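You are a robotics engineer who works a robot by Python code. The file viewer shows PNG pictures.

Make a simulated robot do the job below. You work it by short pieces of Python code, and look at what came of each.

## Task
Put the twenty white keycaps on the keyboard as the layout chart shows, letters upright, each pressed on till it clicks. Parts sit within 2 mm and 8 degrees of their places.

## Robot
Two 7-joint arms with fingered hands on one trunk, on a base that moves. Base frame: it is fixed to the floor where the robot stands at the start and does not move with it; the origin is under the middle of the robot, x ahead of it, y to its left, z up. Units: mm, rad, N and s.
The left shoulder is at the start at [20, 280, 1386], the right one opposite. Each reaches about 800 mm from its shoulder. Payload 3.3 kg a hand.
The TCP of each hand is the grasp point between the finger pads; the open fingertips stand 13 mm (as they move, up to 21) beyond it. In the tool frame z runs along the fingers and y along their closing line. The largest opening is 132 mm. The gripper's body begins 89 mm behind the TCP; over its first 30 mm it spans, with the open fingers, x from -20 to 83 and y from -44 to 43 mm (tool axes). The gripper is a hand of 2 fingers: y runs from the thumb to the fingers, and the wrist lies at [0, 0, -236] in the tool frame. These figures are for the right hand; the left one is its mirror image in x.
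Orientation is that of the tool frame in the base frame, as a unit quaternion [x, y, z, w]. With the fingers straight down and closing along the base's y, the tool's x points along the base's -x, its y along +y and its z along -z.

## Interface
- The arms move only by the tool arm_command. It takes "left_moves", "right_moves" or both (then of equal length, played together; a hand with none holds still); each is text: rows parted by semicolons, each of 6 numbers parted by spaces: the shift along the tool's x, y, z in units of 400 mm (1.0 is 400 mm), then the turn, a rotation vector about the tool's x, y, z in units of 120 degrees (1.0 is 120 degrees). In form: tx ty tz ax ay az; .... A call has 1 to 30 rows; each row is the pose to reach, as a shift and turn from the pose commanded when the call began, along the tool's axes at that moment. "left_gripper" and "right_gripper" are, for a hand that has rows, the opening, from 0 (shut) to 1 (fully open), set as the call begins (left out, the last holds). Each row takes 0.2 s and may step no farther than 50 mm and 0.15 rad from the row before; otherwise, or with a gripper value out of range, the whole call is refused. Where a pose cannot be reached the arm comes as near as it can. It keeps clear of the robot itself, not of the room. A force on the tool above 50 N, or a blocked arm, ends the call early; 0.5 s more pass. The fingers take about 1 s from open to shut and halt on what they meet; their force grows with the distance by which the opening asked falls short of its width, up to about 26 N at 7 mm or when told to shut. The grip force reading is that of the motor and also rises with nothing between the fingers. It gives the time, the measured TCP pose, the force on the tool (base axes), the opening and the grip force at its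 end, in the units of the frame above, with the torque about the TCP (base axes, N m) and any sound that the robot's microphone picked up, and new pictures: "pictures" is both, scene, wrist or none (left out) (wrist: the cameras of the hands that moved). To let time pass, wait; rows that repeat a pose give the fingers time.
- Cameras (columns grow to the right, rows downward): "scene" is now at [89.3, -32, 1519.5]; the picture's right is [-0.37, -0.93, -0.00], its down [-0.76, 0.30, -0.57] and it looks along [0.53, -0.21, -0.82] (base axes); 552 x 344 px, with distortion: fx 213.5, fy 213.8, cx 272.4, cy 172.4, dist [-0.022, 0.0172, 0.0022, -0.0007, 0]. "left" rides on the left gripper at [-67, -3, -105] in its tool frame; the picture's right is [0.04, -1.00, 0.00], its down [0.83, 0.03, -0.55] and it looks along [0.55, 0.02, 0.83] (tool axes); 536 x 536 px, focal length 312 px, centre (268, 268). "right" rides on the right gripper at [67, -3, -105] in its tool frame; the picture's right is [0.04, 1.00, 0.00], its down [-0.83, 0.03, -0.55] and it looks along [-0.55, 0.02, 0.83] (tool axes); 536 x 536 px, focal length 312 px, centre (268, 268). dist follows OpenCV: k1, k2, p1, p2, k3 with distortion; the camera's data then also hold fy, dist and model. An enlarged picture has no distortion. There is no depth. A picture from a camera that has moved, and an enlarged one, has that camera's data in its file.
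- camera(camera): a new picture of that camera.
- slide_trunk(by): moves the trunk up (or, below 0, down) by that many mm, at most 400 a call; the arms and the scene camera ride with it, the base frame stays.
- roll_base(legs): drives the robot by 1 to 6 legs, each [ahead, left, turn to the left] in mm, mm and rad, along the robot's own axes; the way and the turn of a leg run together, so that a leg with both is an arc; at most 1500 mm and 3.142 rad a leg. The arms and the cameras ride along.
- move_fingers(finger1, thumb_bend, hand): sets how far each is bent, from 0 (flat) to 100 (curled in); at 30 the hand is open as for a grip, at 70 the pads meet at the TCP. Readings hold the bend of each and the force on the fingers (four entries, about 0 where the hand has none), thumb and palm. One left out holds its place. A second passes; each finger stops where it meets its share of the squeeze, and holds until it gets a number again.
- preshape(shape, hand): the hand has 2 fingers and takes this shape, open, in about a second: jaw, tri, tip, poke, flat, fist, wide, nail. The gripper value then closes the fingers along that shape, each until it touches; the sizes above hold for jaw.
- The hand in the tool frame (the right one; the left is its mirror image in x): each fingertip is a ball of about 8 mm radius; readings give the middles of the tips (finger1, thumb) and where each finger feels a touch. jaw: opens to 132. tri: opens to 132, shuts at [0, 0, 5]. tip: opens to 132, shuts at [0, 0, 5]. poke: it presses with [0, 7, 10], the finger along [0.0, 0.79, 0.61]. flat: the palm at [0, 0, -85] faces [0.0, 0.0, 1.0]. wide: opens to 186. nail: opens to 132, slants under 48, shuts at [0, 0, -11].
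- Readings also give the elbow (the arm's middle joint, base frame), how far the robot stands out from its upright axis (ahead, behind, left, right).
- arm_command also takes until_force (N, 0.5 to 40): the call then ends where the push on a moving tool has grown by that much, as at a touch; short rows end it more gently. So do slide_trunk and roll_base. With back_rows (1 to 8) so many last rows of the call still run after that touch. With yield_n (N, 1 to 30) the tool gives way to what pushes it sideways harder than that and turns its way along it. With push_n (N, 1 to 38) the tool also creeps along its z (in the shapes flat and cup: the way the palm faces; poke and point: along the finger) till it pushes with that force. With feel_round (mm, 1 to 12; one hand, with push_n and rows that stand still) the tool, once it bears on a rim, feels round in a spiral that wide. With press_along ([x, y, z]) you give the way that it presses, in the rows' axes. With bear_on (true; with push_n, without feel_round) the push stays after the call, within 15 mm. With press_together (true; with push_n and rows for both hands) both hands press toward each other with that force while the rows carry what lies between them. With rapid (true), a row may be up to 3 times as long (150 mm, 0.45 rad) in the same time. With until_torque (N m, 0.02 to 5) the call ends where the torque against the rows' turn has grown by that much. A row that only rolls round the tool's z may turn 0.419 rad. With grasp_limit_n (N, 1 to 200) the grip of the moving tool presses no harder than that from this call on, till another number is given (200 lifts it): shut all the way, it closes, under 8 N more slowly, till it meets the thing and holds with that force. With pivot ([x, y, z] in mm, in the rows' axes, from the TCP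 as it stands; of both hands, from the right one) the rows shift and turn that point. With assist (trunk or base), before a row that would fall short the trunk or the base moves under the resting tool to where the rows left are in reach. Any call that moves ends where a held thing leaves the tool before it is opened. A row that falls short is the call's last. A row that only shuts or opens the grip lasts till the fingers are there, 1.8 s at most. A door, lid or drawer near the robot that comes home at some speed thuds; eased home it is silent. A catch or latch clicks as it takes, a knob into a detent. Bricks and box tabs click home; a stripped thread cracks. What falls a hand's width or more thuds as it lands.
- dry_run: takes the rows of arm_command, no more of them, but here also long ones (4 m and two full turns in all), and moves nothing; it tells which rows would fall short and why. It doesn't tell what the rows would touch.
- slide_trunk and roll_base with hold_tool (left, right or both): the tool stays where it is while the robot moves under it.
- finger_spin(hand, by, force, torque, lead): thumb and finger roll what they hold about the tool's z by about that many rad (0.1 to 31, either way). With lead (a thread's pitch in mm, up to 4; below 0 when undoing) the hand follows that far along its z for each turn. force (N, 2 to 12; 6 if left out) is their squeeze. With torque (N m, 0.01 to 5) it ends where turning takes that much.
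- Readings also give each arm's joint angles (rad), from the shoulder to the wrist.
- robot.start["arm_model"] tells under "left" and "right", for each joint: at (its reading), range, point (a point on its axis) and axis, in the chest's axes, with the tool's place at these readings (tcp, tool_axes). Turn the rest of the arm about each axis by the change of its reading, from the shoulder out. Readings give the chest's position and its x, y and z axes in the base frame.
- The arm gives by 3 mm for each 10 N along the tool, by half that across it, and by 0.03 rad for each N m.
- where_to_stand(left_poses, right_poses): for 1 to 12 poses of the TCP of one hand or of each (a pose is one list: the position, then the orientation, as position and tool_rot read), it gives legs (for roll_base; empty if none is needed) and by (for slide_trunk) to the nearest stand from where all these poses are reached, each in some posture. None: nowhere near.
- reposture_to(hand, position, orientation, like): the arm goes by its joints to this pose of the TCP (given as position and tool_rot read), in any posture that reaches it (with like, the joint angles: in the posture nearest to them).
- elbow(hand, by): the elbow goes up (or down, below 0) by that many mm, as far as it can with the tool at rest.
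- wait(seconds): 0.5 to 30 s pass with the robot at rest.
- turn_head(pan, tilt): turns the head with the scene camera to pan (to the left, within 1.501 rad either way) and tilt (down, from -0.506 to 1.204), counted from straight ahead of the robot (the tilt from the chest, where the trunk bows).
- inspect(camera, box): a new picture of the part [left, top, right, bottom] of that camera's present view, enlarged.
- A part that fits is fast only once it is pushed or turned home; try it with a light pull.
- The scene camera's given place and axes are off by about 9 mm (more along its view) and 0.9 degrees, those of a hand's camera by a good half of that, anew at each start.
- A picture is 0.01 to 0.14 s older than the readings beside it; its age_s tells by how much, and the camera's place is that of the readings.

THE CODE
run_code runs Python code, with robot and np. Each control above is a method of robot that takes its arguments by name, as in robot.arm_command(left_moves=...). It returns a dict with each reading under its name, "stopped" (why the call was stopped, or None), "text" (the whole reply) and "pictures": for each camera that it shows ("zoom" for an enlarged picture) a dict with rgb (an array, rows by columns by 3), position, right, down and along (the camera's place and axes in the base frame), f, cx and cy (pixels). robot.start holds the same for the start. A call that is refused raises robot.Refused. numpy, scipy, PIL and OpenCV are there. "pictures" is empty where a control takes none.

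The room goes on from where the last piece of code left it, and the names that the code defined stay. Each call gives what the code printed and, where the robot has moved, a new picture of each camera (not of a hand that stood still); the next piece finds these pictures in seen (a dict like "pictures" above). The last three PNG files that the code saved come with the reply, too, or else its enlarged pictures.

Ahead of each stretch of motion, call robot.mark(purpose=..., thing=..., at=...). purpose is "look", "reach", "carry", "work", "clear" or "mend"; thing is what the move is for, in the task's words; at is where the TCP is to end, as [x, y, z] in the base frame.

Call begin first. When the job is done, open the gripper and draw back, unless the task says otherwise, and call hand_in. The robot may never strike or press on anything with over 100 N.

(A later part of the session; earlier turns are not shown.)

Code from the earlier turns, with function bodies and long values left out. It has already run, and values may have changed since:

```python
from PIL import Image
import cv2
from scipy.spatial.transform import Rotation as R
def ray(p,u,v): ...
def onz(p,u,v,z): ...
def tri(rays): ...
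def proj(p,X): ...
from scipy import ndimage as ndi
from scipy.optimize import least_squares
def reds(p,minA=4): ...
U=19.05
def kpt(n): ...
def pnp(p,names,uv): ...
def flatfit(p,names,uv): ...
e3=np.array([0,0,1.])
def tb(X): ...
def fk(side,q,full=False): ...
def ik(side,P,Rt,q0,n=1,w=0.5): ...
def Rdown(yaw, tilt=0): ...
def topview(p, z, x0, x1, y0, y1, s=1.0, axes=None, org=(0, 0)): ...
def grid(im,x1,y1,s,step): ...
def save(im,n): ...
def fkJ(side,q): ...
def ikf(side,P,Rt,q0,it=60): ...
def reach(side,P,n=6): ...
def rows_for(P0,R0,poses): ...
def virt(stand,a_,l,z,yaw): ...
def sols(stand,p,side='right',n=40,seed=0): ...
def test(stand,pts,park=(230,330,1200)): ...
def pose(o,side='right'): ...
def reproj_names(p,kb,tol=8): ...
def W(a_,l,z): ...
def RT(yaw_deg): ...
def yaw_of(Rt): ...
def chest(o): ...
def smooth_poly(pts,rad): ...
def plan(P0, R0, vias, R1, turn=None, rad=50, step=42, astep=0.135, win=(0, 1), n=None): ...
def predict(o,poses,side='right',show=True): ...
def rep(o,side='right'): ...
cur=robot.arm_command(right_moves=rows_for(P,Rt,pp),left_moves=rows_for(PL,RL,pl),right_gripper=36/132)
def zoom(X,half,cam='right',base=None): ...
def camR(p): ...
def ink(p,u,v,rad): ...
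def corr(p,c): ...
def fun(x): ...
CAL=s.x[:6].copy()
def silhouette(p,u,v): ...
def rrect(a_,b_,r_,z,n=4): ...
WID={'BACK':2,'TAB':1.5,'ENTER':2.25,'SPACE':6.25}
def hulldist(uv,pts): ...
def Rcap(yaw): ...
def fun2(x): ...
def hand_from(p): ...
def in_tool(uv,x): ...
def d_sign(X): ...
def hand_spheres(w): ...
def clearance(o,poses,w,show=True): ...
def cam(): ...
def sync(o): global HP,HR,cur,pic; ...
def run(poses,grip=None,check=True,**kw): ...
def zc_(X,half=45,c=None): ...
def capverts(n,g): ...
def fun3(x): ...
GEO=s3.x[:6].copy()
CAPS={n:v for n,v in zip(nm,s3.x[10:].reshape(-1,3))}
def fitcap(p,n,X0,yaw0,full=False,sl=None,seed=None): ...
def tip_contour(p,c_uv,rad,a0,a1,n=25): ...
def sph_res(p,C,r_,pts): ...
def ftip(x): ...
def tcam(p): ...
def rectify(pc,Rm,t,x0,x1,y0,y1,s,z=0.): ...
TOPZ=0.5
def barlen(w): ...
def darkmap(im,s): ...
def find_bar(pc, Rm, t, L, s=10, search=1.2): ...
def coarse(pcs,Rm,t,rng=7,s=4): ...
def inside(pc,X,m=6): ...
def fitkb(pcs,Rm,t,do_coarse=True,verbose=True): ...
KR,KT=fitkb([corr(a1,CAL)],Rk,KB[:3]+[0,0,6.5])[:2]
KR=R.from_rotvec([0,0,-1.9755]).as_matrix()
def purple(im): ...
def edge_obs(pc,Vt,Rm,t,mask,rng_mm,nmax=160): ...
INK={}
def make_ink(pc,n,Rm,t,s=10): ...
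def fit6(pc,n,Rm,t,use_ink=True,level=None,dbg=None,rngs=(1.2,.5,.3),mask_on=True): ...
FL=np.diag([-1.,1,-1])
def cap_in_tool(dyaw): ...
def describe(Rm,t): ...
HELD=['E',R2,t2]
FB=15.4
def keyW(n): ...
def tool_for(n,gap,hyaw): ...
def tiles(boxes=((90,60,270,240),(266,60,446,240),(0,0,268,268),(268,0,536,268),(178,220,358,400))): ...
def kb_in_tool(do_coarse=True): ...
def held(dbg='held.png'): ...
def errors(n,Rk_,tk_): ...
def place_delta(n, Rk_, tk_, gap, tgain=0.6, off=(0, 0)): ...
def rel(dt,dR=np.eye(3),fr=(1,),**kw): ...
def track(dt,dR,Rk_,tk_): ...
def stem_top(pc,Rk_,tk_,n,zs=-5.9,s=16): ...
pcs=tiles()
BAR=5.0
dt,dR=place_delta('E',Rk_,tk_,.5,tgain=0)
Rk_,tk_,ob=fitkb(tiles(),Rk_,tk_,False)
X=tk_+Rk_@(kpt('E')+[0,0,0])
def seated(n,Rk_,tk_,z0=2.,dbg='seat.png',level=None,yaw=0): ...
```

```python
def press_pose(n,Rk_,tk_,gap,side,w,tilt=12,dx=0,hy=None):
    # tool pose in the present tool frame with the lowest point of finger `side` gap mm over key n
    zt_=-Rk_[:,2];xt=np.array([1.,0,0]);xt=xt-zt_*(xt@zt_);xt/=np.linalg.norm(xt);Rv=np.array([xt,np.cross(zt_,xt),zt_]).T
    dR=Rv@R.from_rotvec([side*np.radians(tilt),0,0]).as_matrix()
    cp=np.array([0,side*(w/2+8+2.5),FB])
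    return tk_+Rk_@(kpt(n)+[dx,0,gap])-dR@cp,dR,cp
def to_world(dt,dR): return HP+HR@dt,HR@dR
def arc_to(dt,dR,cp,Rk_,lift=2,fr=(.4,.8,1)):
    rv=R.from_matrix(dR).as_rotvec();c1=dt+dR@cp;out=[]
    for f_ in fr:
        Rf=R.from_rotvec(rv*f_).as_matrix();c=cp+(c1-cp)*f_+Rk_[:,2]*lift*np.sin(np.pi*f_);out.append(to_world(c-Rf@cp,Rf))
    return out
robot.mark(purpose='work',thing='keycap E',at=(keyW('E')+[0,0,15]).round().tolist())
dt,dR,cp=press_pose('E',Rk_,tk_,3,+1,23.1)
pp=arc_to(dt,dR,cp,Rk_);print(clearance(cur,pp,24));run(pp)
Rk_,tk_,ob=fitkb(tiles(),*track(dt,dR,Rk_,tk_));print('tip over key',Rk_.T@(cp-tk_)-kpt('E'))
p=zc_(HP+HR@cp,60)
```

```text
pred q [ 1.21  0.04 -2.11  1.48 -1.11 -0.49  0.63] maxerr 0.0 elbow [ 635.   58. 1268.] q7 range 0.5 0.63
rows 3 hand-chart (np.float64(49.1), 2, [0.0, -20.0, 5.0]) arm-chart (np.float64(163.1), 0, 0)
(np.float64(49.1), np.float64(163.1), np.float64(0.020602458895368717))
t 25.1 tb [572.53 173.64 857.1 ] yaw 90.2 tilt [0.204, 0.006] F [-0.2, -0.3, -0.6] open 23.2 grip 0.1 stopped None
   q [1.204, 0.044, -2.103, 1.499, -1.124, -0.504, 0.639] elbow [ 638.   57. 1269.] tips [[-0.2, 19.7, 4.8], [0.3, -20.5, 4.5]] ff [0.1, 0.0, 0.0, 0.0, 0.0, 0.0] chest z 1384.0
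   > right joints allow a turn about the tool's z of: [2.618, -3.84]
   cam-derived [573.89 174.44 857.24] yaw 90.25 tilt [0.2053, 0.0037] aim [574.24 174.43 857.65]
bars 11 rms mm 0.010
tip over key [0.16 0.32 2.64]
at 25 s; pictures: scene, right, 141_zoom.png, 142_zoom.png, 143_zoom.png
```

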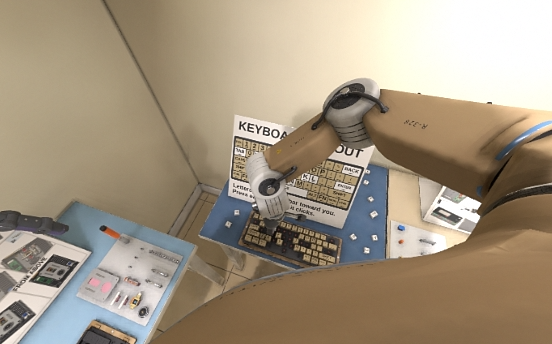

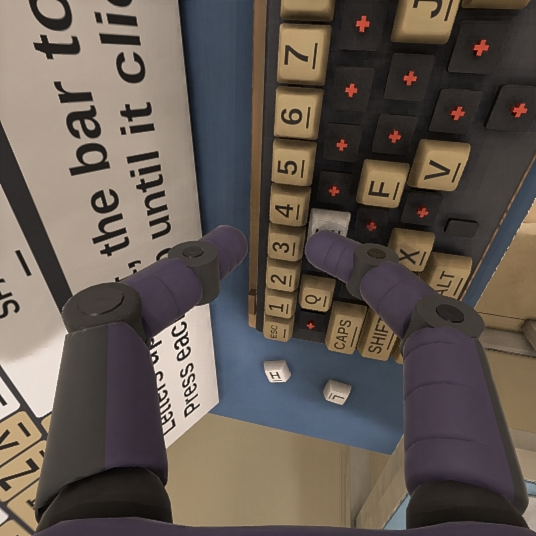

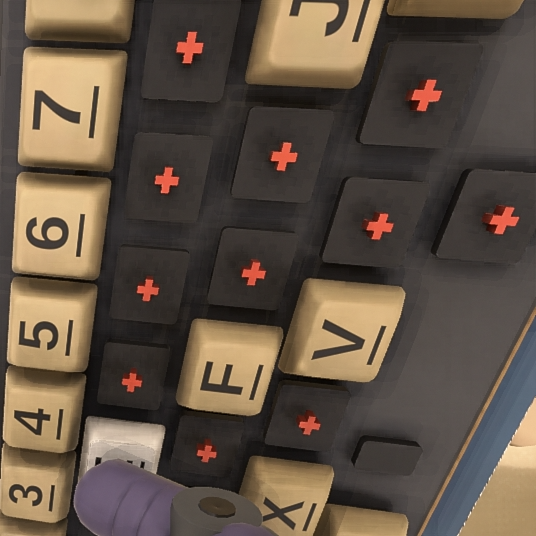

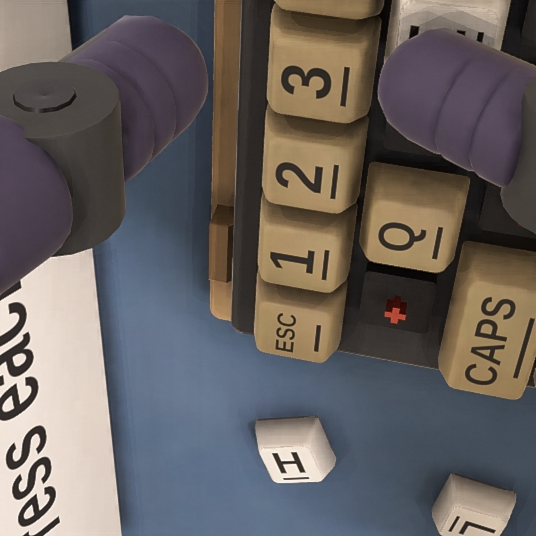

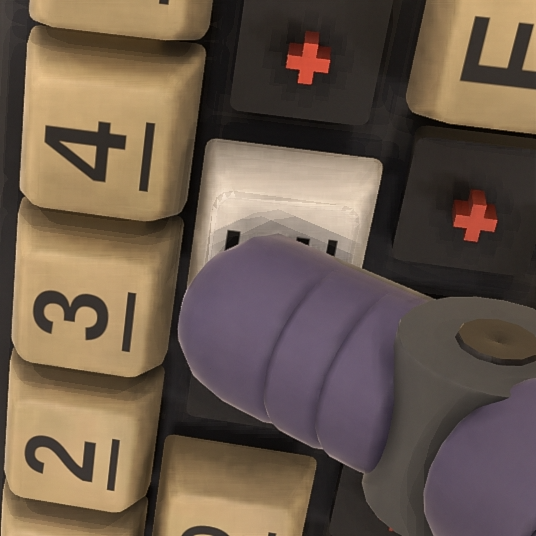

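```python
dn=-Rk_[:,2]
o=run([to_world(dn*d,np.eye(3)) for d in (2,3.5,4.7,5.9,7,8,9,10)],check=False,until_force=7)
print(o['text'])
Rk_,tk_,ob=fitkb(tiles(),*track(dn*6,np.eye(3),Rk_,tk_));print('tip over key',Rk_.T@(cp-tk_)-kpt('E'))
p=zc_(HP+HR@cp,60)
```

```text
t 27.3 tb [573.35 174.53 852.  ] yaw 90.5 tilt [0.203, 0.005] F [-0.5, -0.9, 6.2] open 23.0 grip 0.0 stopped stopped in row 8 (right hand): the force on the tool changed by as much as was asked; the commanded pose now lies on the row's line, as far along as the tool got
   q [1.192, 0.042, -2.107, 1.478, -1.11, -0.506, 0.621] elbow [ 635.   54. 1264.] tips [[0.4, 19.5, 5.4], [0.3, -20.5, 4.5]] ff [6.7, 0.0, 0.0, 0.0, 0.0, 0.0] chest z 1384.1
   > right_touch: [[0.1, 18.4, 14.2], -]
   > right joints allow a turn about the tool's z of: [2.793, -3.84]
   > stopped in row 8 (right hand): the force on the tool changed by as much as was asked; the commanded pose now lies on the row's line, as far along as the tool got
   cam-derived [572.26 172.93 852.31] yaw 90.39 tilt [0.2025, 0.0046] aim [573.89 174.49 847.24]
time: 27.3
left_position: [449.4, 347.1, 1200.9]
left_tool_rot: [-0.149, 0.989, 0.0, -0.001]
left_ft_force: [-0.6, 0.8, -0.4]
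left_ft_torque: [0.03, -0.02, 0.01]
left_opening: 131.9
left_finger_force: 0.0
left_shape: jaw
left_bend: [30.0, 30.0]
left_finger forces: [0.0, 0.1, 0.0, 0.0, 0.0, 0.1]
left_fingertips: [[0.1, 73.3, 4.9], [0.0, -75.2, 5.0]]
left_joint angles: [2.409, 0.798, -2.108, 2.283, -1.281, 0.483, -1.742]
left_elbow: [285.5, 476.6, 1539.7]
right_position: [595.8, -64.9, 852.0]
right_tool_rot: [-0.551, 0.828, -0.084, 0.058]
right_ft_force: [-0.5, -0.9, 6.2]
right_ft_torque: [0.0, 0.08, 0.06]
right_opening: 23.0
right_finger_force: 0.0
right_shape: jaw
right_bend: [64.0, 63.0]
right_finger forces: [6.7, 0.0, 0.0, 0.0, 0.0, 0.0]
right_fingertips: [[0.4, 19.5, 5.4], [0.3, -20.5, 4.5]]
right_touch: [[0.1, 18.4, 14.2], -]
right_joint angles: [1.192, 0.042, -2.107, 1.478, -1.11, -0.506, 0.621]
right_elbow: [604.7, -199.9, 1263.7]
right joints allow a turn about the tool's z of: [2.793, -3.84]
trunk travel left (down, up): [-666.0, 95.0]
robot x, y, heading: [253.6, -29.0, 0.298]
stands out: [390.0, 298.0, 544.0, 344.0]
chest position: [257.1, -24.8, 1384.1]
chest axes: [[0.9553, 0.2956, -0.0044], [-0.2956, 0.9553, -0.0011], [0.0039, 0.0023, 1.0]]
head pan, tilt: [-0.379, 0.958]
stopped in row 8 (right hand): the force on the tool changed by as much as was asked; the commanded pose now lies on the row's line, as far along as the tool got
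bars 11 rms mm 0.009
tip over key [ 0.38 -0.16 -2.35]
at 27 s; pictures: scene, right, 150_zoom.png, 151_zoom.png, 152_zoom.png
```

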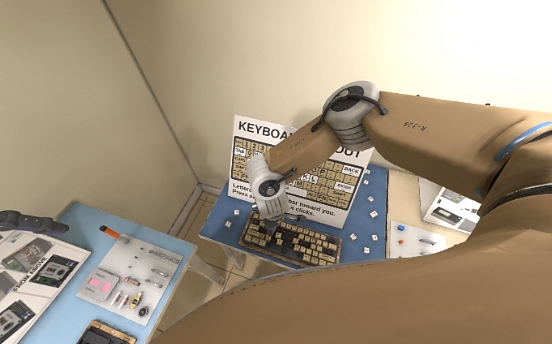

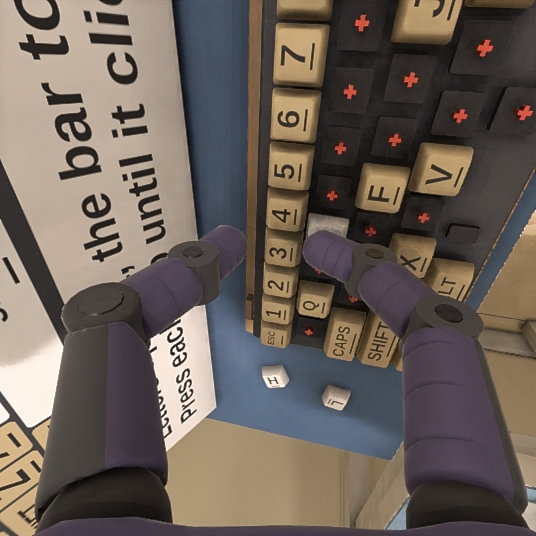

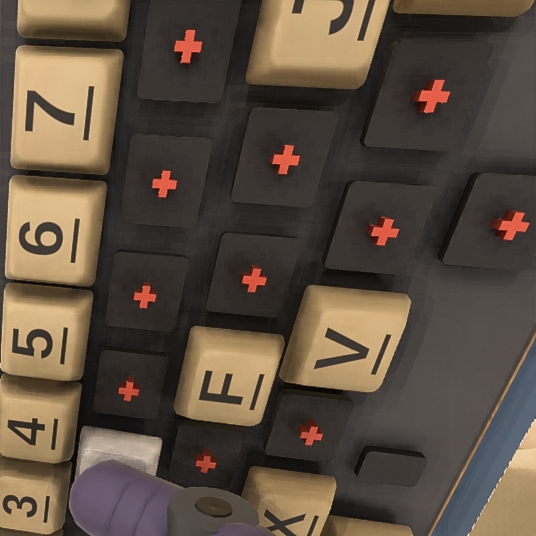

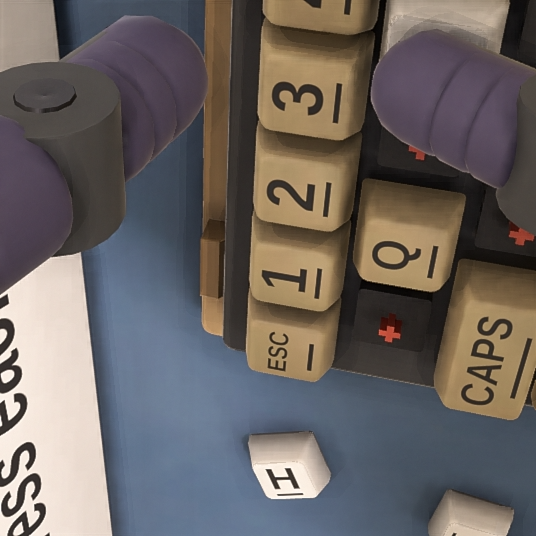

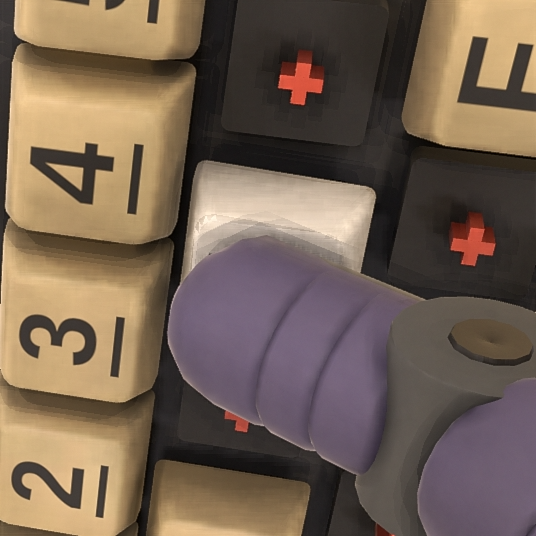

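```python
dn=-Rk_[:,2];sh=Rk_@np.array([0,-1.,0])
o=run([to_world(dn*d,np.eye(3)) for d in (1.2,2.4,3.6,4.8,6,7,8,9)],check=False,until_force=8)
print([k for k in o.keys() if k not in robot.start])
Rk_,tk_,ob=fitkb(tiles(),*track(dn*2,np.eye(3),Rk_,tk_));print('tip over key',Rk_.T@(cp-tk_)-kpt('E'))
p=zc_(HP+HR@cp,60);save(p['rgb'],'a.png')
```

```text
t 28.8 tb [574.04 173.42 853.  ] yaw 90.4 tilt [0.203, 0.005] F [0.8, -1.0, 7.0] open 22.9 grip 0.1 stopped stopped in row 5 (right hand): the force on the tool changed by as much as was asked; the commanded pose now lies on the row's line, as far along as the tool got
   q [1.192, 0.045, -2.103, 1.482, -1.112, -0.508, 0.62] elbow [ 634.   54. 1260.] tips [[-0.5, 19.7, 5.1], [0.3, -20.5, 4.5]] ff [7.7, 0.0, 0.1, 0.1, 0.0, 0.1] chest z 1384.0
   > right_touch: [[0.0, 19.0, 13.5], -]
   > right joints allow a turn about the tool's z of: [2.793, -3.84]
   > stopped in row 5 (right hand): the force on the tool changed by as much as was asked; the commanded pose now lies on the row's line, as far along as the tool got
   cam-derived [572.98 172.8  852.71] yaw 90.37 tilt [0.203, 0.0058] aim [572.26 172.98 843.31]
['right_touch', "right joints allow a turn about the tool's z of", 'stopped in row 5 (right hand)']
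bars 11 rms mm 0.008
tip over key [ 0.41  0.58 -1.87]
at 29 s; pictures: scene, a.png
```

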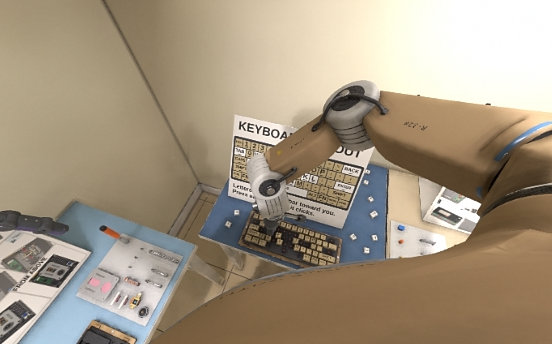

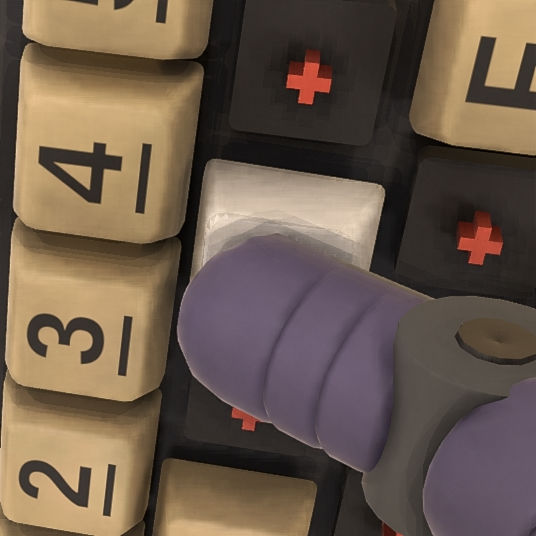

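```python
def fitkey(n,kp,z0=0,hf=45,dbg=None,lev=True,nm=None):
    X=tk_+Rk_@(kp+[0,0,z0-TOPZ]);p=zc_(HP+HR@X,hf)
    R2,t2,q=fit6(tcam(p),nm or n,Rk_,X,use_ink=False,dbg=dbg,rngs=(.7,.4,.3),level=(Rk_[:,2],.001) if lev else None)
    A=Rk_.T@R2;c=Rk_.T@(t2+R2[:,2]*TOPZ-tk_)-kp;d=(X-tcam(p)['position'])@Rk_
    print(n,'top off',c.round(2),'yaw %.2f'%np.degrees(np.arctan2(A[1,0],A[0,0])),'tilt',np.degrees(A[:2,2]).round(2),q,'slope',d[:2]/-d[2]);return p
pE=fitkey('E',kpt('E'),.3,dbg='a.png')
pF=fitkey('F',np.array([5.25*U,-2*U,0]),0,dbg='b.png')
```

```text
E top off [-1.07 -0.29 -1.31] yaw -1.45 tilt [0.   0.03] (91, 0.028, 0.9) slope [-0.54 -0.03]
F top off [-0.3  -0.19 -1.03] yaw 0.05 tilt [ 0.01 -0.01] (160, 0.009, 0.99) slope [-0.35 -0.18]
at 29 s; pictures: a.png, b.png
```

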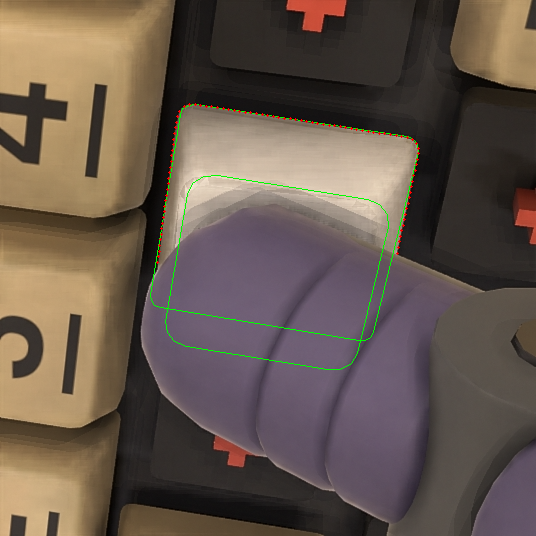

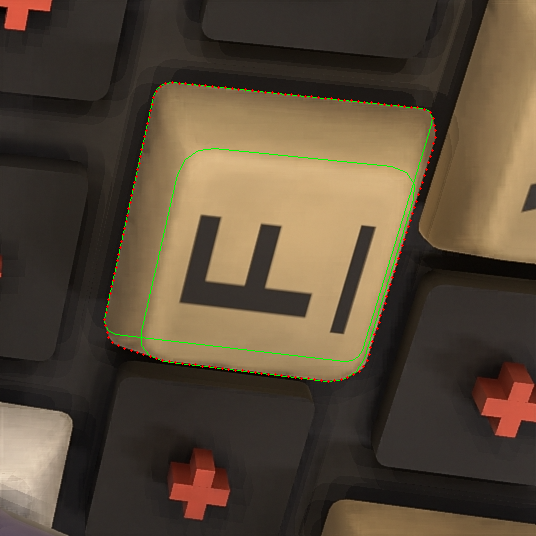

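```python
GEO=GEO*0.9925;FB=14.4
pF=fitkey('F',np.array([5.25*U,-2*U,0]),0)
pV=fitkey('V',np.array([5.75*U,-3*U,0]),0)
pE=fitkey('E',kpt('E'),1.0,lev=False)
pE=fitkey('E',kpt('E'),1.0,lev=True)
import glob,os
print(Image.open('143_zoom.png').info if os.path.exists('143_zoom.png') else glob.glob('*')[:10])
X=tk_+Rk_@(kpt('E')+[8,0,-4]);p=zc_(HP+HR@X,30);save(p['rgb'],'a.png')
sc_=robot.camera(camera='scene')['pictures']['scene'];u,v=proj(sc_,keyW('E'));print(u,v)
save(robot.inspect(camera='scene',box=[240,205,304,245])['pictures']['zoom']['rgb'],'b.png')
```

```text
F top off [ 0.03 -0.02 -0.09] yaw 0.06 tilt [ 0.01 -0.  ] (160, 0.006, 0.99) slope [-0.35 -0.18]
V top off [-0.01 -0.02 -0.28] yaw 0.09 tilt [-0.04  0.46] (160, 0.01, 0.98) slope [-0.27 -0.34]
E top off [-0.71  0.17 -0.31] yaw 0.34 tilt [-2.3   4.22] (91, 0.006, 1.0) slope [-0.54 -0.03]
E top off [-0.54 -0.26 -0.32] yaw -1.42 tilt [0.   0.03] (92, 0.03, 0.93) slope [-0.54 -0.03]
['now.json', 'fit.png', 'floor.png', 'a.png', 'kb.png', 'top.png', 'tips.png', 'tops.png', 'held.png', 'printed.txt']
275.4551121136198 233.70970553178432
at 29 s; pictures: a.png, b.png
```

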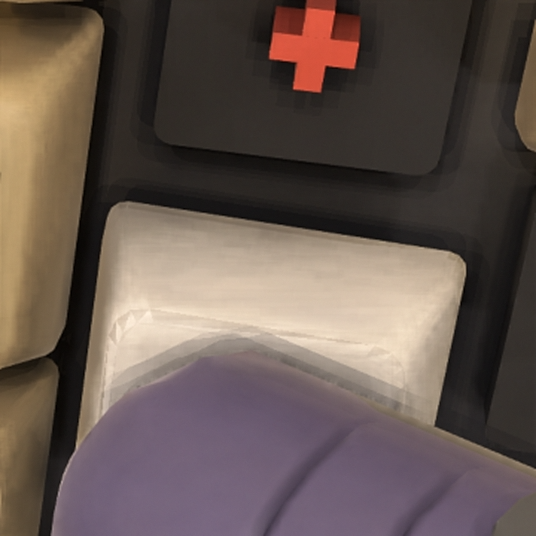

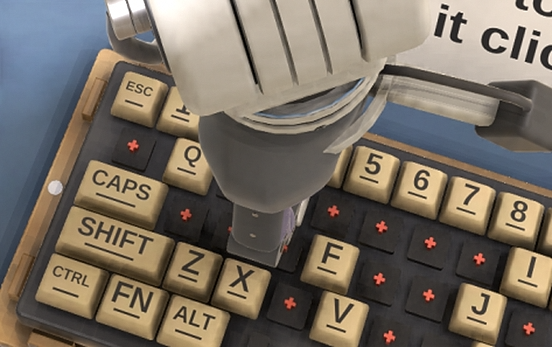

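```python
robot.mark(purpose='mend',thing='keycap E',at=(keyW('E')+[0,0,15]).round().tolist())
cp=np.array([-.5,19.2,FB]);now_=Rk_.T@(cp-tk_)-kpt('E');print(now_)
d1=Rk_@np.array([0,0,5.5]);d2=Rk_@(np.array([0,0,5.])-now_)
run([to_world(d1,np.eye(3)),to_world(d2,np.eye(3))],check=False)
Rk_,tk_,ob=fitkb(tiles(),*track(d2,np.eye(3),Rk_,tk_));print('tip over key',Rk_.T@(cp-tk_)-kpt('E'))
pE=fitkey('E',kpt('E'),.6,lev=False,dbg='a.png')
pE=fitkey('E',kpt('E'),.6,lev=True)
```

```text
[-0.1   3.17 -0.31]
t 29.6 tb [569.66 172.74 856.6 ] yaw 90.5 tilt [0.204, 0.007] F [-0.1, -0.8, 0.0] open 24.3 grip 0.0 stopped None
   q [1.194, 0.04, -2.096, 1.508, -1.136, -0.517, 0.651] elbow [ 636.   57. 1264.] tips [[0.1, 26.3, 7.4], [0.3, -20.5, 4.5]] ff [0.0, 0.1, 0.0, 0.0, 0.0, 0.1] chest z 1384.0
   > right joints allow a turn about the tool's z of: [2.618, -3.84]
   cam-derived [568.27 171.65 857.65] yaw 90.34 tilt [0.2044, 0.0044] aim [569.82 172.66 858.02]
bars 12 rms mm 0.011
tip over key [ 1.36 -1.72  3.84]
E top off [0.32 0.02 1.32] yaw -4.04 tilt [0.88 0.36] (124, 0.009, 0.99) slope [-0.53  0.01]
E top off [ 0.26 -0.02  1.33] yaw -4.19 tilt [0.01 0.01] (123, 0.009, 0.94) slope [-0.53  0.01]
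at 30 s; pictures: scene, right, a.png
```

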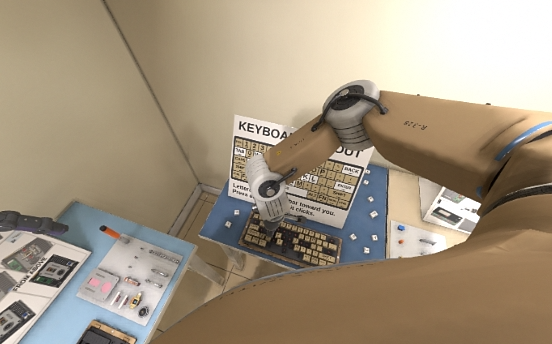

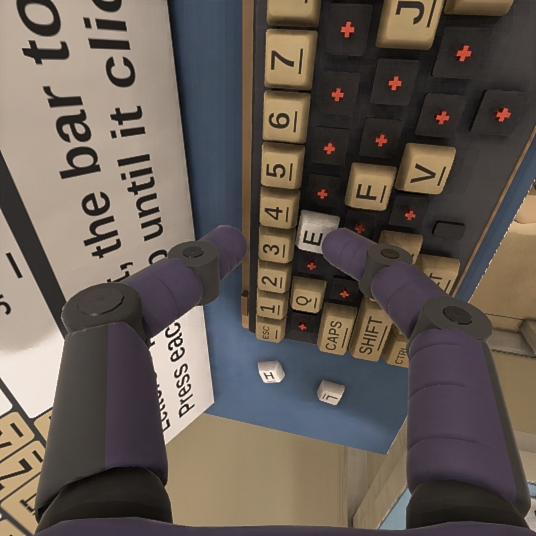

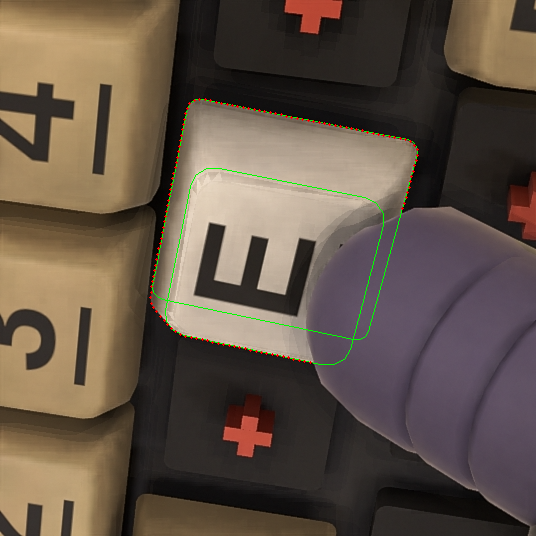

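```python
print(cur['right_bend'])
MID=np.array([-.5,0,FB])
def over(n,Rk_,tk_,gap,hyaw,off=(0,0)):
    # upright tool, yaw hyaw relative to the keyboard, shut tips gap mm over key n; in the present tool frame
    dR=Rk_@R.from_rotvec([0,0,np.pi/2+np.radians(hyaw)]).as_matrix()@FL
    return tk_+Rk_@(kpt(n)+[off[0],off[1],gap])-dR@MID,dR
dt,dR=over('E',Rk_,tk_,5,45)
P1,R1=to_world(dt,dR);print(tb(P1),yaw_of(R1))
pp=plan(HP,HR,[HP*.5+P1*.5+[0,0,6],P1],R1);print(clearance(cur,pp,24))
run(pp,grip=0,grasp_limit_n=12)
Rk_,tk_,ob=fitkb(tiles(),*track(dt,dR,Rk_,tk_));print('tips over key',Rk_.T@(MID-tk_)-kpt('E'))
p=zc_(HP+HR@MID,60);save(p['rgb'],'a.png')
```

```text
[58.0, 63.0]
[553.78 173.05 855.2 ] 45.04307490253751
pred q [ 1.1   0.2  -1.87  1.46 -1.12 -0.42  1.15] maxerr 0.1 elbow [ 652.   18. 1246.] q7 range 0.68 1.15
rows 8 hand-chart (np.float64(55.5), 0, [0.0, -20.0, 5.0]) arm-chart (np.float64(159.1), 7, 0)
(np.float64(55.5), np.float64(159.1), np.float64(0.11511539613196209))
t 31.6 tb [555.59 173.58 852.3 ] yaw 45.2 tilt [0.006, -0.001] F [1.0, -0.2, -0.8] open 0.0 grip 12.4 stopped None
   q [1.086, 0.19, -1.845, 1.454, -1.143, -0.438, 1.152] elbow [ 655.   15. 1240.] tips [[0.5, 7.4, 4.6], [1.8, -4.0, 4.8]] ff [0.0, 0.0, 0.0, 0.1, 0.0, 0.0] chest z 1383.2
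   > right joints allow a turn about the tool's z of: [2.094, -4.538]
   cam-derived [554.05 173.44 854.24] yaw 45.08 tilt [0.0023, -0.0025] aim [553.78 173.05 855.2 ]
bars 16 rms mm 0.008
tips over key [-0.04  0.8   4.37]
at 32 s; pictures: scene, right, a.png
```

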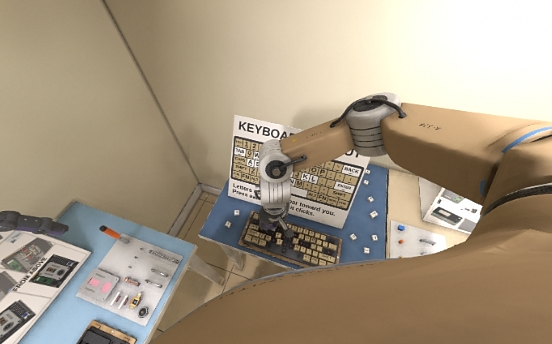

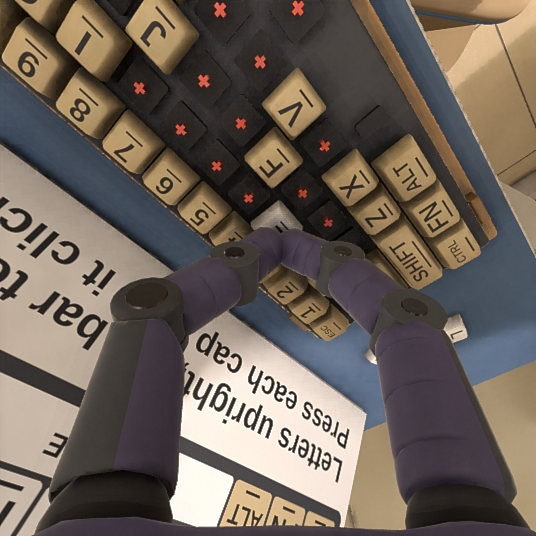

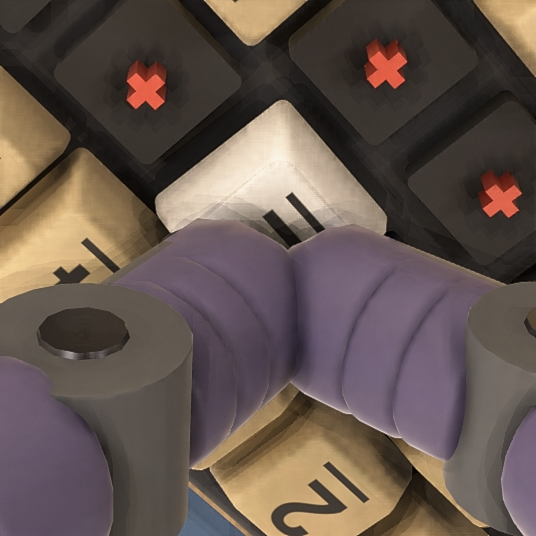

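```python
robot.mark(purpose='work',thing='keycap E',at=(keyW('E')+[0,0,13]).round().tolist())
MID=np.array([-.3,1.9,FB]);now_=Rk_.T@(MID-tk_)-kpt('E');print(now_)
lat=Rk_@np.array([.2-now_[0],-now_[1],0]);dn=-Rk_[:,2]
o=run([to_world(lat+dn*d,np.eye(3)) for d in (1,3,5,6.5,8,9.5,11,12.5,14,15.5,17)],check=False,until_force=18)
print([k for k in o.keys() if k not in robot.start])
Rk_,tk_,ob=fitkb(tiles(),*track(lat+dn*5,np.eye(3),Rk_,tk_));print('tips over key',Rk_.T@(MID-tk_)-kpt('E'))
p=zc_(HP+HR@MID,60);save(p['rgb'],'a.png')
```

```text
[-1.23 -0.7   4.36]
t 34.0 tb [555.74 174.51 847.8 ] yaw 45.2 tilt [0.002, 0.004] F [-0.1, -0.2, 1.5] open 0.0 grip 12.2 stopped stopped in row 10 (right hand): the force on the tool changed by as much as was asked; the commanded pose now lies on the row's line, as far along as the tool got
   q [1.073, 0.192, -1.847, 1.435, -1.126, -0.44, 1.129] elbow [ 652.   17. 1242.] tips [[0.7, 5.3, 4.5], [1.8, -4.0, 4.8]] ff [0.0, 0.0, 0.0, 0.0, 0.0, 0.1] chest z 1383.1
   > right joints allow a turn about the tool's z of: [2.269, -4.538]
   > heard: snap
   > stopped in row 10 (right hand): the force on the tool changed by as much as was asked; the commanded pose now lies on the row's line, as far along as the tool got
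   cam-derived [554.73 172.52 849.62] yaw 45.09 tilt [0.0006, 0.0008] aim [554.75 172.03 837.24]
["right joints allow a turn about the tool's z of", 'heard', 'stopped in row 10 (right hand)']
bars 16 rms mm 0.008
tips over key [-1.14 -0.17 -0.72]
at 34 s; pictures: scene, right, a.png
```

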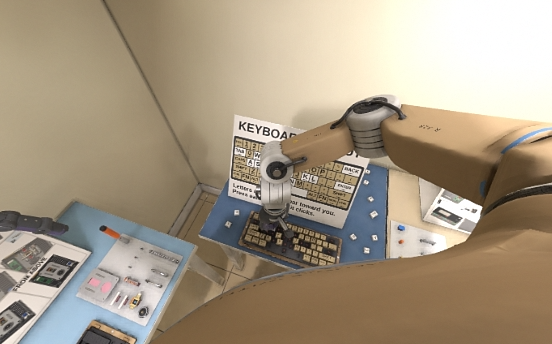

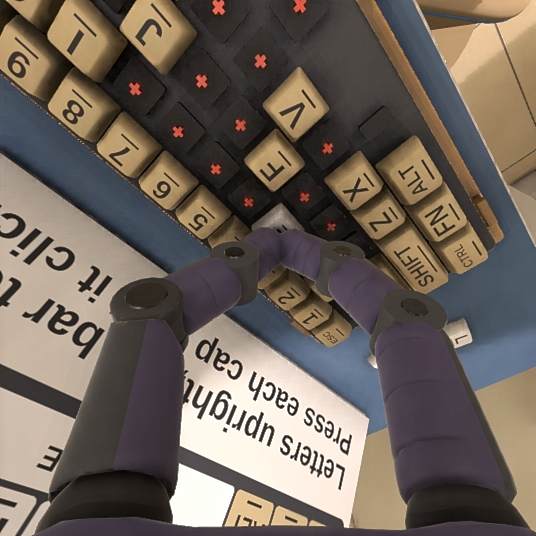

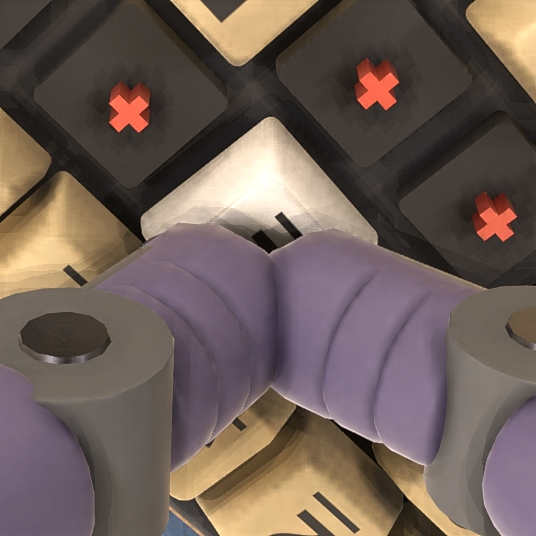

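```python
CAPS['C']=np.array([586.3,-133.5,90.]);CAPS['A']=np.array([637,-156,-160.])
DONE=['E'];ZT=808.9;GZ=6.1   # model top of a cap on the table; its depth in the tool frame for the pinch
def width(n,dy): return 18+((WID.get(n,1)-1)*U if round(dy/90)%2==0 else 0)
def approach(n,hyaw,vias,hover=13,turn=None,win=(0.05,.92),rad=50,go=True,purpose='reach',tilt=None):
    global DY
    a_,l,yw=CAPS[n];DY=round((yw-hyaw)/90)*90;hy=yw-DY;w=width(n,DY)+9
    X=W(a_,l,ZT+GZ+hover)
    if turn is None: turn=hy-yaw_of(HR)
    pp=plan(HP,HR,vias+[X],RT(hy),turn=turn,win=win,rad=rad);c=clearance(cur,pp,w)
    if not go: return pp
    assert c[0]>8 and c[1]>15 and len(pp)<=30,c
    robot.mark(purpose=purpose,thing='keycap '+n,at=W(a_,l,ZT+GZ).round().tolist())
    run(pp,grip=w,grasp_limit_n=12)
    return look_cap(n,W(a_,l,ZT))
def look_cap(n,Xw,dbg='cap.png',sil=True):
    hf={1:45,1.5:55,2:65,2.25:70}.get(WID.get(n,1),150);p=zc_(Xw-[0,0,3],hf)
    if sil:
        x_,e_=fitcap(p,n,Xw,yaw_of(HR)+DY);Rm=HR.T@Rcap(x_[3]);t=HR.T@(x_[:3]-HP)
        if e_>2: print('silhouette poor',e_)
    else: Rm,t=HR.T@Rcap(yaw_of(HR)+DY),HR.T@(Xw-HP)
    Rm,t,q=fit6(tcam(p),n,Rm,t,use_ink=False,level=(HR.T@e3,.0005),dbg=dbg,rngs=(.8,.4,.3) if sil else (2,1,.4,.3));make_ink(tcam(p),n,Rm,t)
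    print(n,describe(Rm,t),q,'world',tb(HP+HR@t));HELD[:]=[n,Rm,t];return Rm,t
def descend():
    n,Rm,t=HELD
    dR=Rm@cap_in_tool(DY).T;dt=t-dR@np.array([0,.6,GZ])
    rel(dt,dR,(.7,1));t2=dR.T@(t-dt)
    return look_cap(n,HP+HR@t2,sil=False)
def close(f=2):
    o=robot.arm_command(right_moves='0 0 0 0 0 0',right_gripper=0.0,grasp_limit_n=f);sync(o);rep(o);held()
robot.mark(purpose='clear',thing='keycap E',at=(HP+[0,0,25]).round().tolist())
approach('R',49,[HP+[0,0,28],W(590,-50,878)],rad=30)
```

```text
pred q [ 0.9   1.05 -1.99  1.89 -0.64 -0.58  0.48] maxerr 0.1 elbow [ 688. -226. 1272.] q7 range 0.48 1.22
rows 9 hand-chart (np.float64(35.9), 8, [0.0, 22.0, 5.0]) arm-chart (np.float64(95.9), 8, 3)
t 36.8 tb [618.77 -85.87 821.2 ] yaw 48.7 tilt [0.004, 0.001] F [0.1, 0.8, -0.4] open 25.3 grip 0.0 stopped None
   q [0.883, 1.035, -1.983, 1.883, -0.625, -0.597, 0.476] elbow [ 690. -225. 1266.] tips [[-0.5, 21.0, 6.1], [0.7, -22.0, 4.4]] ff [0.0, 0.1, 0.0, 0.0, 0.0, 0.1] chest z 1383.1
   > right joints allow a turn about the tool's z of: [2.618, -3.665]
   cam-derived [617.53 -86.64 823.96] yaw 48.56 tilt [0.001, -0.0007] aim [617.03 -86.58 828.  ]
R ('top', [1.0, 0.46, 13.46], 'dyaw', np.float64(-90.0), 'tilt deg', [0.0, 0.06]) (160, 0.031, 1.0) world [616.54 -87.1  810.5 ]
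at 37 s; pictures: scene, right, cap.png
```

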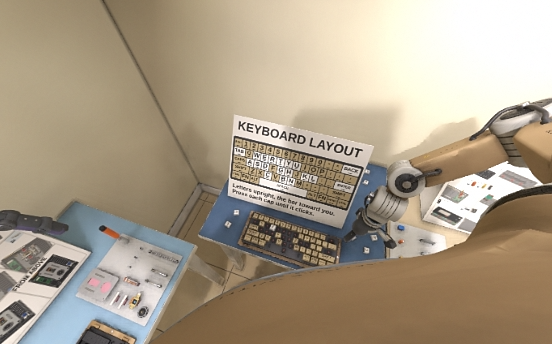

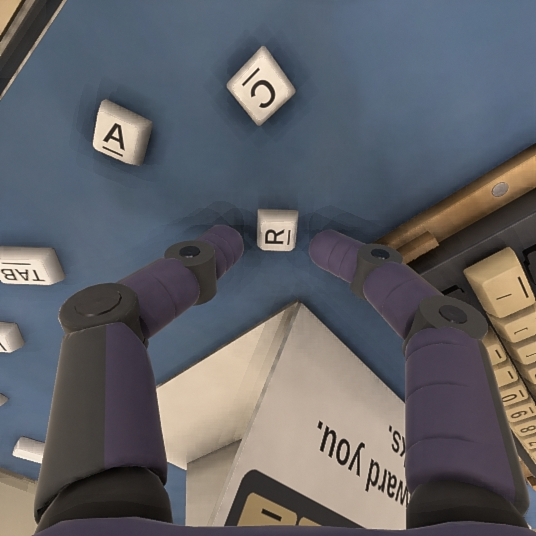

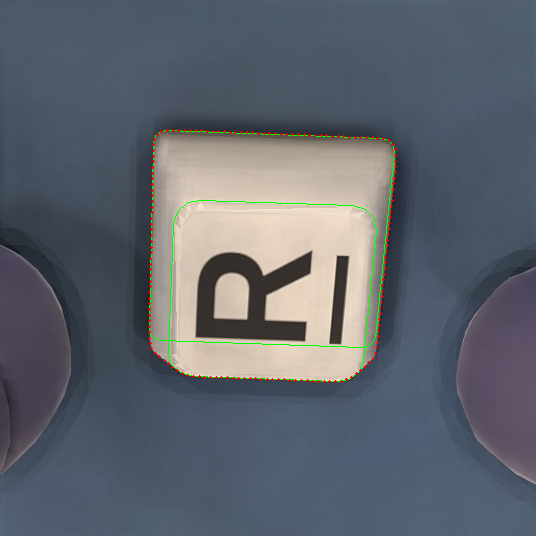

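```python
def survey(n,uv,yaw0,hf=45):
    u,v=uv;l=int(np.clip(u-hf,0,536-2*hf));t=int(np.clip(v-hf,0,536-2*hf))
    p=robot.inspect(camera='right',box=[l,t,l+2*hf,t+2*hf])['pictures']['zoom'];k=536/(2*hf);seed=((u-l)*k,(v-t)*k)
    pc=corr(p,CAL);X=onz(pc,*seed,ZT);sl=silhouette(p,*seed);Vt=capverts(n,GEO)
    s=least_squares(lambda x:hulldist(proj(pc,Vt@Rcap(x[2]).T+W(x[0],x[1],ZT+1)),sl),[*tb(X)[:2],yaw0],loss='soft_l1')
    CAPS[n]=s.x.copy();print('survey',n,s.x,'rms',round(float(np.sqrt((s.fun**2).mean())),2));return p
survey('C',(262,86),90);survey('A',(122,133),-160)
descend();close(2)
```

```text
survey C [ 586.51 -134.51   91.5 ] rms 1.15
survey A [ 637.58 -156.09 -155.05] rms 2.39
t 37.7 tb [617.19 -86.77 814.1 ] yaw 48.7 tilt [0.003, -0.0] F [-0.2, -0.7, 0.4] open 25.4 grip 0.1 stopped None
   q [0.864, 1.025, -1.986, 1.861, -0.599, -0.593, 0.459] elbow [ 686. -229. 1262.] tips [[-0.4, 21.4, 5.3], [0.7, -22.0, 4.4]] ff [0.2, 0.0, 0.0, 0.0, 0.0, 0.0] chest z 1383.1
   > right joints allow a turn about the tool's z of: [2.618, -3.665]
   cam-derived [616.57 -87.4  816.39] yaw 48.58 tilt [0.001, -0.0001] aim [616.99 -87.49 816.6 ]
R ('top', [-1.25, 0.08, 6.97], 'dyaw', np.float64(269.94), 'tilt deg', [-1.48, 0.04]) (160, 0.028, 1.0) world [617.35 -86.41 809.42]
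t 38.8 tb [617.44 -87.09 814.2 ] yaw 48.7 tilt [0.003, -0.0] F [-1.8, 0.0, 0.4] open 11.1 grip 1.8 stopped None
   q [0.864, 1.026, -1.986, 1.861, -0.597, -0.593, 0.459] elbow [ 686. -229. 1262.] tips [[0.6, 14.5, 4.6], [0.5, -13.1, 5.0]] ff [2.0, 0.0, 0.1, 0.0, 2.0, 0.0] chest z 1383.1
   > right_touch: [[-0.2, 7.9, 7.2], [-0.8, -7.5, 6.3]]
   > right joints allow a turn about the tool's z of: [2.618, -3.665]
held ('top', [-1.23, 0.7, 6.44], 'dyaw', np.float64(269.76), 'tilt deg', [-1.53, -1.55]) (97, 0.003, 1.0)
at 39 s; pictures: scene, right, cap.png, held.png
```

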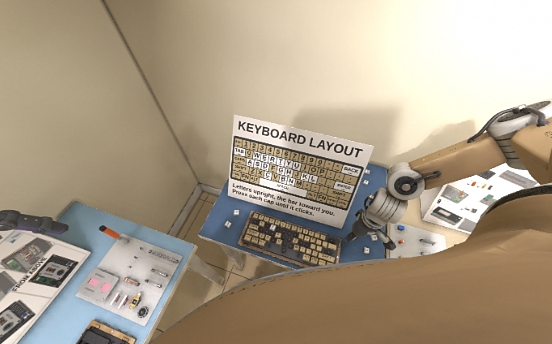

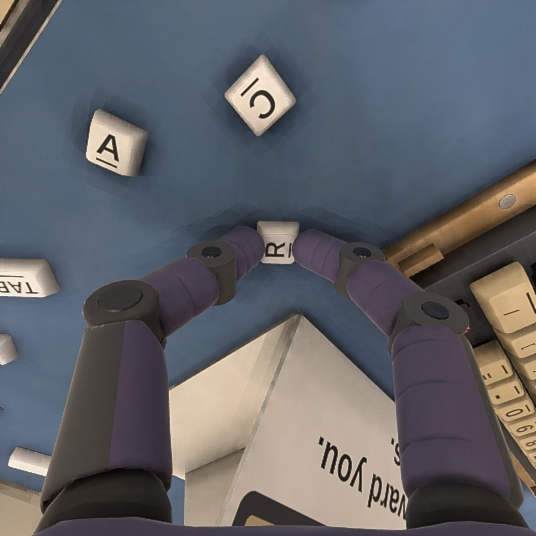

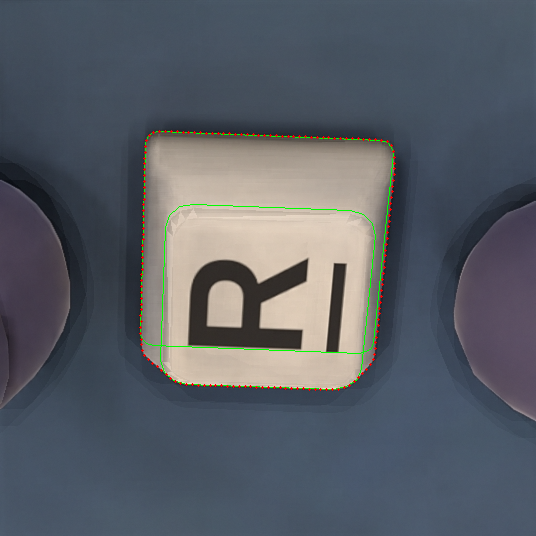

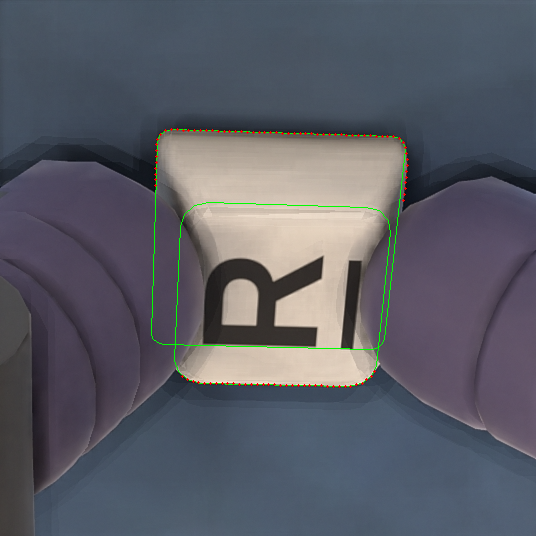

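```python
import inspect as _i
def fit6(pc,n,Rm,t,use_ink=True,level=None,dbg=None,rngs=(1.2,.5,.3),mask_on=True,extra=None):
    Vt=capverts(n,GEO);mask=ndi.binary_dilation(ndi.binary_opening(purple(pc['rgb']),iterations=2),iterations=5) if mask_on else np.zeros((536,536),bool)
    if extra is not None: mask|=extra
    sc=pc['f']/np.linalg.norm(t-pc['position'])
    for rng in rngs:
        pts=edge_obs(pc,Vt,Rm,t,mask,rng);ink_=use_ink and n in INK
        if ink_:
            D0,xs,ys,m,s,hw=INK[n];sg=max(.12,rng*.4)*s
            im,_,_=rectify(pc,Rm,t,-hw-2,hw+2,-8.4,8.4,s,TOPZ);D,bg=darkmap(im,s)
            mk=rectify({**pc,'rgb':np.dstack([mask.astype(np.uint8)*255]*3)},Rm,t,-hw-2,hw+2,-8.4,8.4,s,TOPZ)[0][...,0]>0
            val=m&~mk;ink_=val.sum()>200
        if ink_:
            D=np.clip(D/max(.2,np.percentile(D[val],99)),0,1)*val
            Db=cv2.GaussianBlur(D,(0,0),sg);Tb=cv2.GaussianBlur(D0*val,(0,0),sg)
            good=ndi.binary_erosion(~mk,iterations=int(2*sg))&m;good[::2]=False;good[:,::2]=False
            jj,ii=np.nonzero(good);Xl=np.c_[xs[ii],ys[jj],np.full(len(ii),TOPZ)];Tv=Tb[jj,ii];c0=pc['position']
        def raw(x):
            R2=R.from_rotvec(x[3:]).as_matrix()@Rm;t2=t+x[:3]
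            res=[hulldist(proj(pc,Vt@R2.T+t2),pts)/sc/.05]
            if ink_:
                Xw=Xl@R2.T+t2;dl=(Xw-c0)@Rm;ol=(c0-t)@Rm;Q=ol+dl*((TOPZ-ol[2])/dl[:,2])[:,None]
                res.append((ndi.map_coordinates(Db,[(ys[0]-Q[:,1])*s,(Q[:,0]-xs[0])*s],order=1)-Tv)*3)
            return np.concatenate(res),R2
        def f(x):
            r_,R2=raw(x);k=max(1.,rng*3);r_=np.sign(r_)*k*np.sqrt(np.log1p((r_/k)**2))
            return r_ if level is None else np.r_[r_,np.cross(R2[:,2],level[0])/level[1]]
        so=least_squares(f,np.zeros(6),x_scale=[1,1,1,.1,.1,.1]);e=raw(so.x)[0][:len(pts)]*.05
        Rm=R.from_rotvec(so.x[3:]).as_matrix()@Rm;t=t+so.x[:3]
    if dbg:
        im=pc['rgb'].copy();q=proj(pc,Vt@Rm.T+t)
        for k in (q[:16],q[16:32]): cv2.polylines(im,[(k-.5).round().astype(np.int32)],True,(0,255,0),1)
        for u,v in pts: cv2.circle(im,(int(u),int(v)),1,(255,0,0),-1)
        save(im,dbg)
    return Rm,t,(len(pts),round(float(np.median(np.abs(e))),3),round(float((np.abs(e)<.12).mean()),2))
KLOG=[]
def locate(guess=None,coarse_=True):
    global Rk_,tk_,PCS,KT
    PCS=tiles();g=guess or (HR.T@KR,HR.T@(KT-HP));Rk_,tk_,ob=fitkb(PCS,*g,coarse_)
    assert len(ob)>=5
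    c=np.array([130,-38,0.]);kw=HP+HR@(tk_+Rk_@c)-KR@c;KLOG.append((cur['time'],yaw_of(HR),tb(kw)));return kw
def carry(vias,gap=6,turn=None,win=(0.1,.92),rad=50,go=True,hy=None):
    n=HELD[0];hy=(-DY+90)%360-90 if hy is None else hy
    if hy==-90: hy=270
    X,Rt=tool_for(n,gap,hy)
    if turn is None: turn=-yaw_of(HR)+hy-(360*np.round((-yaw_of(HR)+hy)/360))
    pp=plan(HP,HR,[HP+[0,0,30]]+vias+[X+[0,0,16],X],Rt,turn=turn,win=win,rad=rad);c=clearance(cur,pp,12)
    if not go: return pp
    assert c[0]>8 and c[1]>15 and len(pp)<=30,c
    robot.mark(purpose='carry',thing='keycap '+n,at=(keyW(n)+[0,0,FB]).round().tolist())
    o=run(pp);assert o['stopped'] is None
    print('kb',tb(locate()));held();return errors(n,Rk_,tk_)
def barcheck(names):
    for n in names:
        X=tk_+Rk_@(kpt(n)+[0,-BAR,0]);L=barlen(WID.get(n,1));b=None
        for pc in PCS:
            if inside(pc,np.array([X+Rk_[:,0]*(L/2+1.5),X-Rk_[:,0]*(L/2+1.5)])):
                b=find_bar(pc,Rk_,X,L,search=2)
                if b is not None: d=(X-pc['position'])@Rk_;print(' bar',n,np.round(b[:3],2),'slope',d[:2]/-d[2]);break
        if b is None: print(' bar',n,'not seen')
KT=W(574.3,248.5,835.6)
carry([W(580,-20,880)],gap=7)
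barcheck(DONE)
```

```text
pred q [ 1.12  0.25 -1.9   1.55 -1.11 -0.43  0.41] maxerr 0.1 elbow [ 663.    5. 1249.] q7 range 0.41 0.73
rows 8 hand-chart (np.float64(39.2), 1, [0.0, -24.0, -10.0]) arm-chart (np.float64(100.8), 0, 3)
t 41.4 tb [553.55 152.91 858.7 ] yaw 89.9 tilt [-0.004, 0.005] F [0.4, 0.3, -0.3] open 11.3 grip 2.0 stopped None
   q [1.129, 0.244, -1.92, 1.574, -1.103, -0.431, 0.44] elbow [ 666.    6. 1252.] tips [[0.6, 14.5, 4.6], [-0.2, -13.5, 3.8]] ff [1.8, 0.1, 0.0, 0.1, 1.9, 0.0] chest z 1383.8
   > right_touch: [[-0.8, 7.3, 7.2], [-0.2, -6.6, 7.1]]
   > right joints allow a turn about the tool's z of: [2.793, -3.665]
   cam-derived [555.1  152.44 859.94] yaw 89.88 tilt [-0.0032, 0.0012] aim [555.66 151.82 857.  ]
bars 14 rms mm 0.014
kb [574.63 248.93 836.03]
held ('top', [-1.09, 0.65, 6.5], 'dyaw', np.float64(269.76), 'tilt deg', [-1.28, -1.54]) (101, 0.015, 0.99)
cap base off stem [-0.06 -0.87  9.17] yaw -0.35 tilt [ 1.17 -1.31] finger gaps [9.46 9.33]
 bar E not seen
at 41 s; pictures: scene, right, held.png
```

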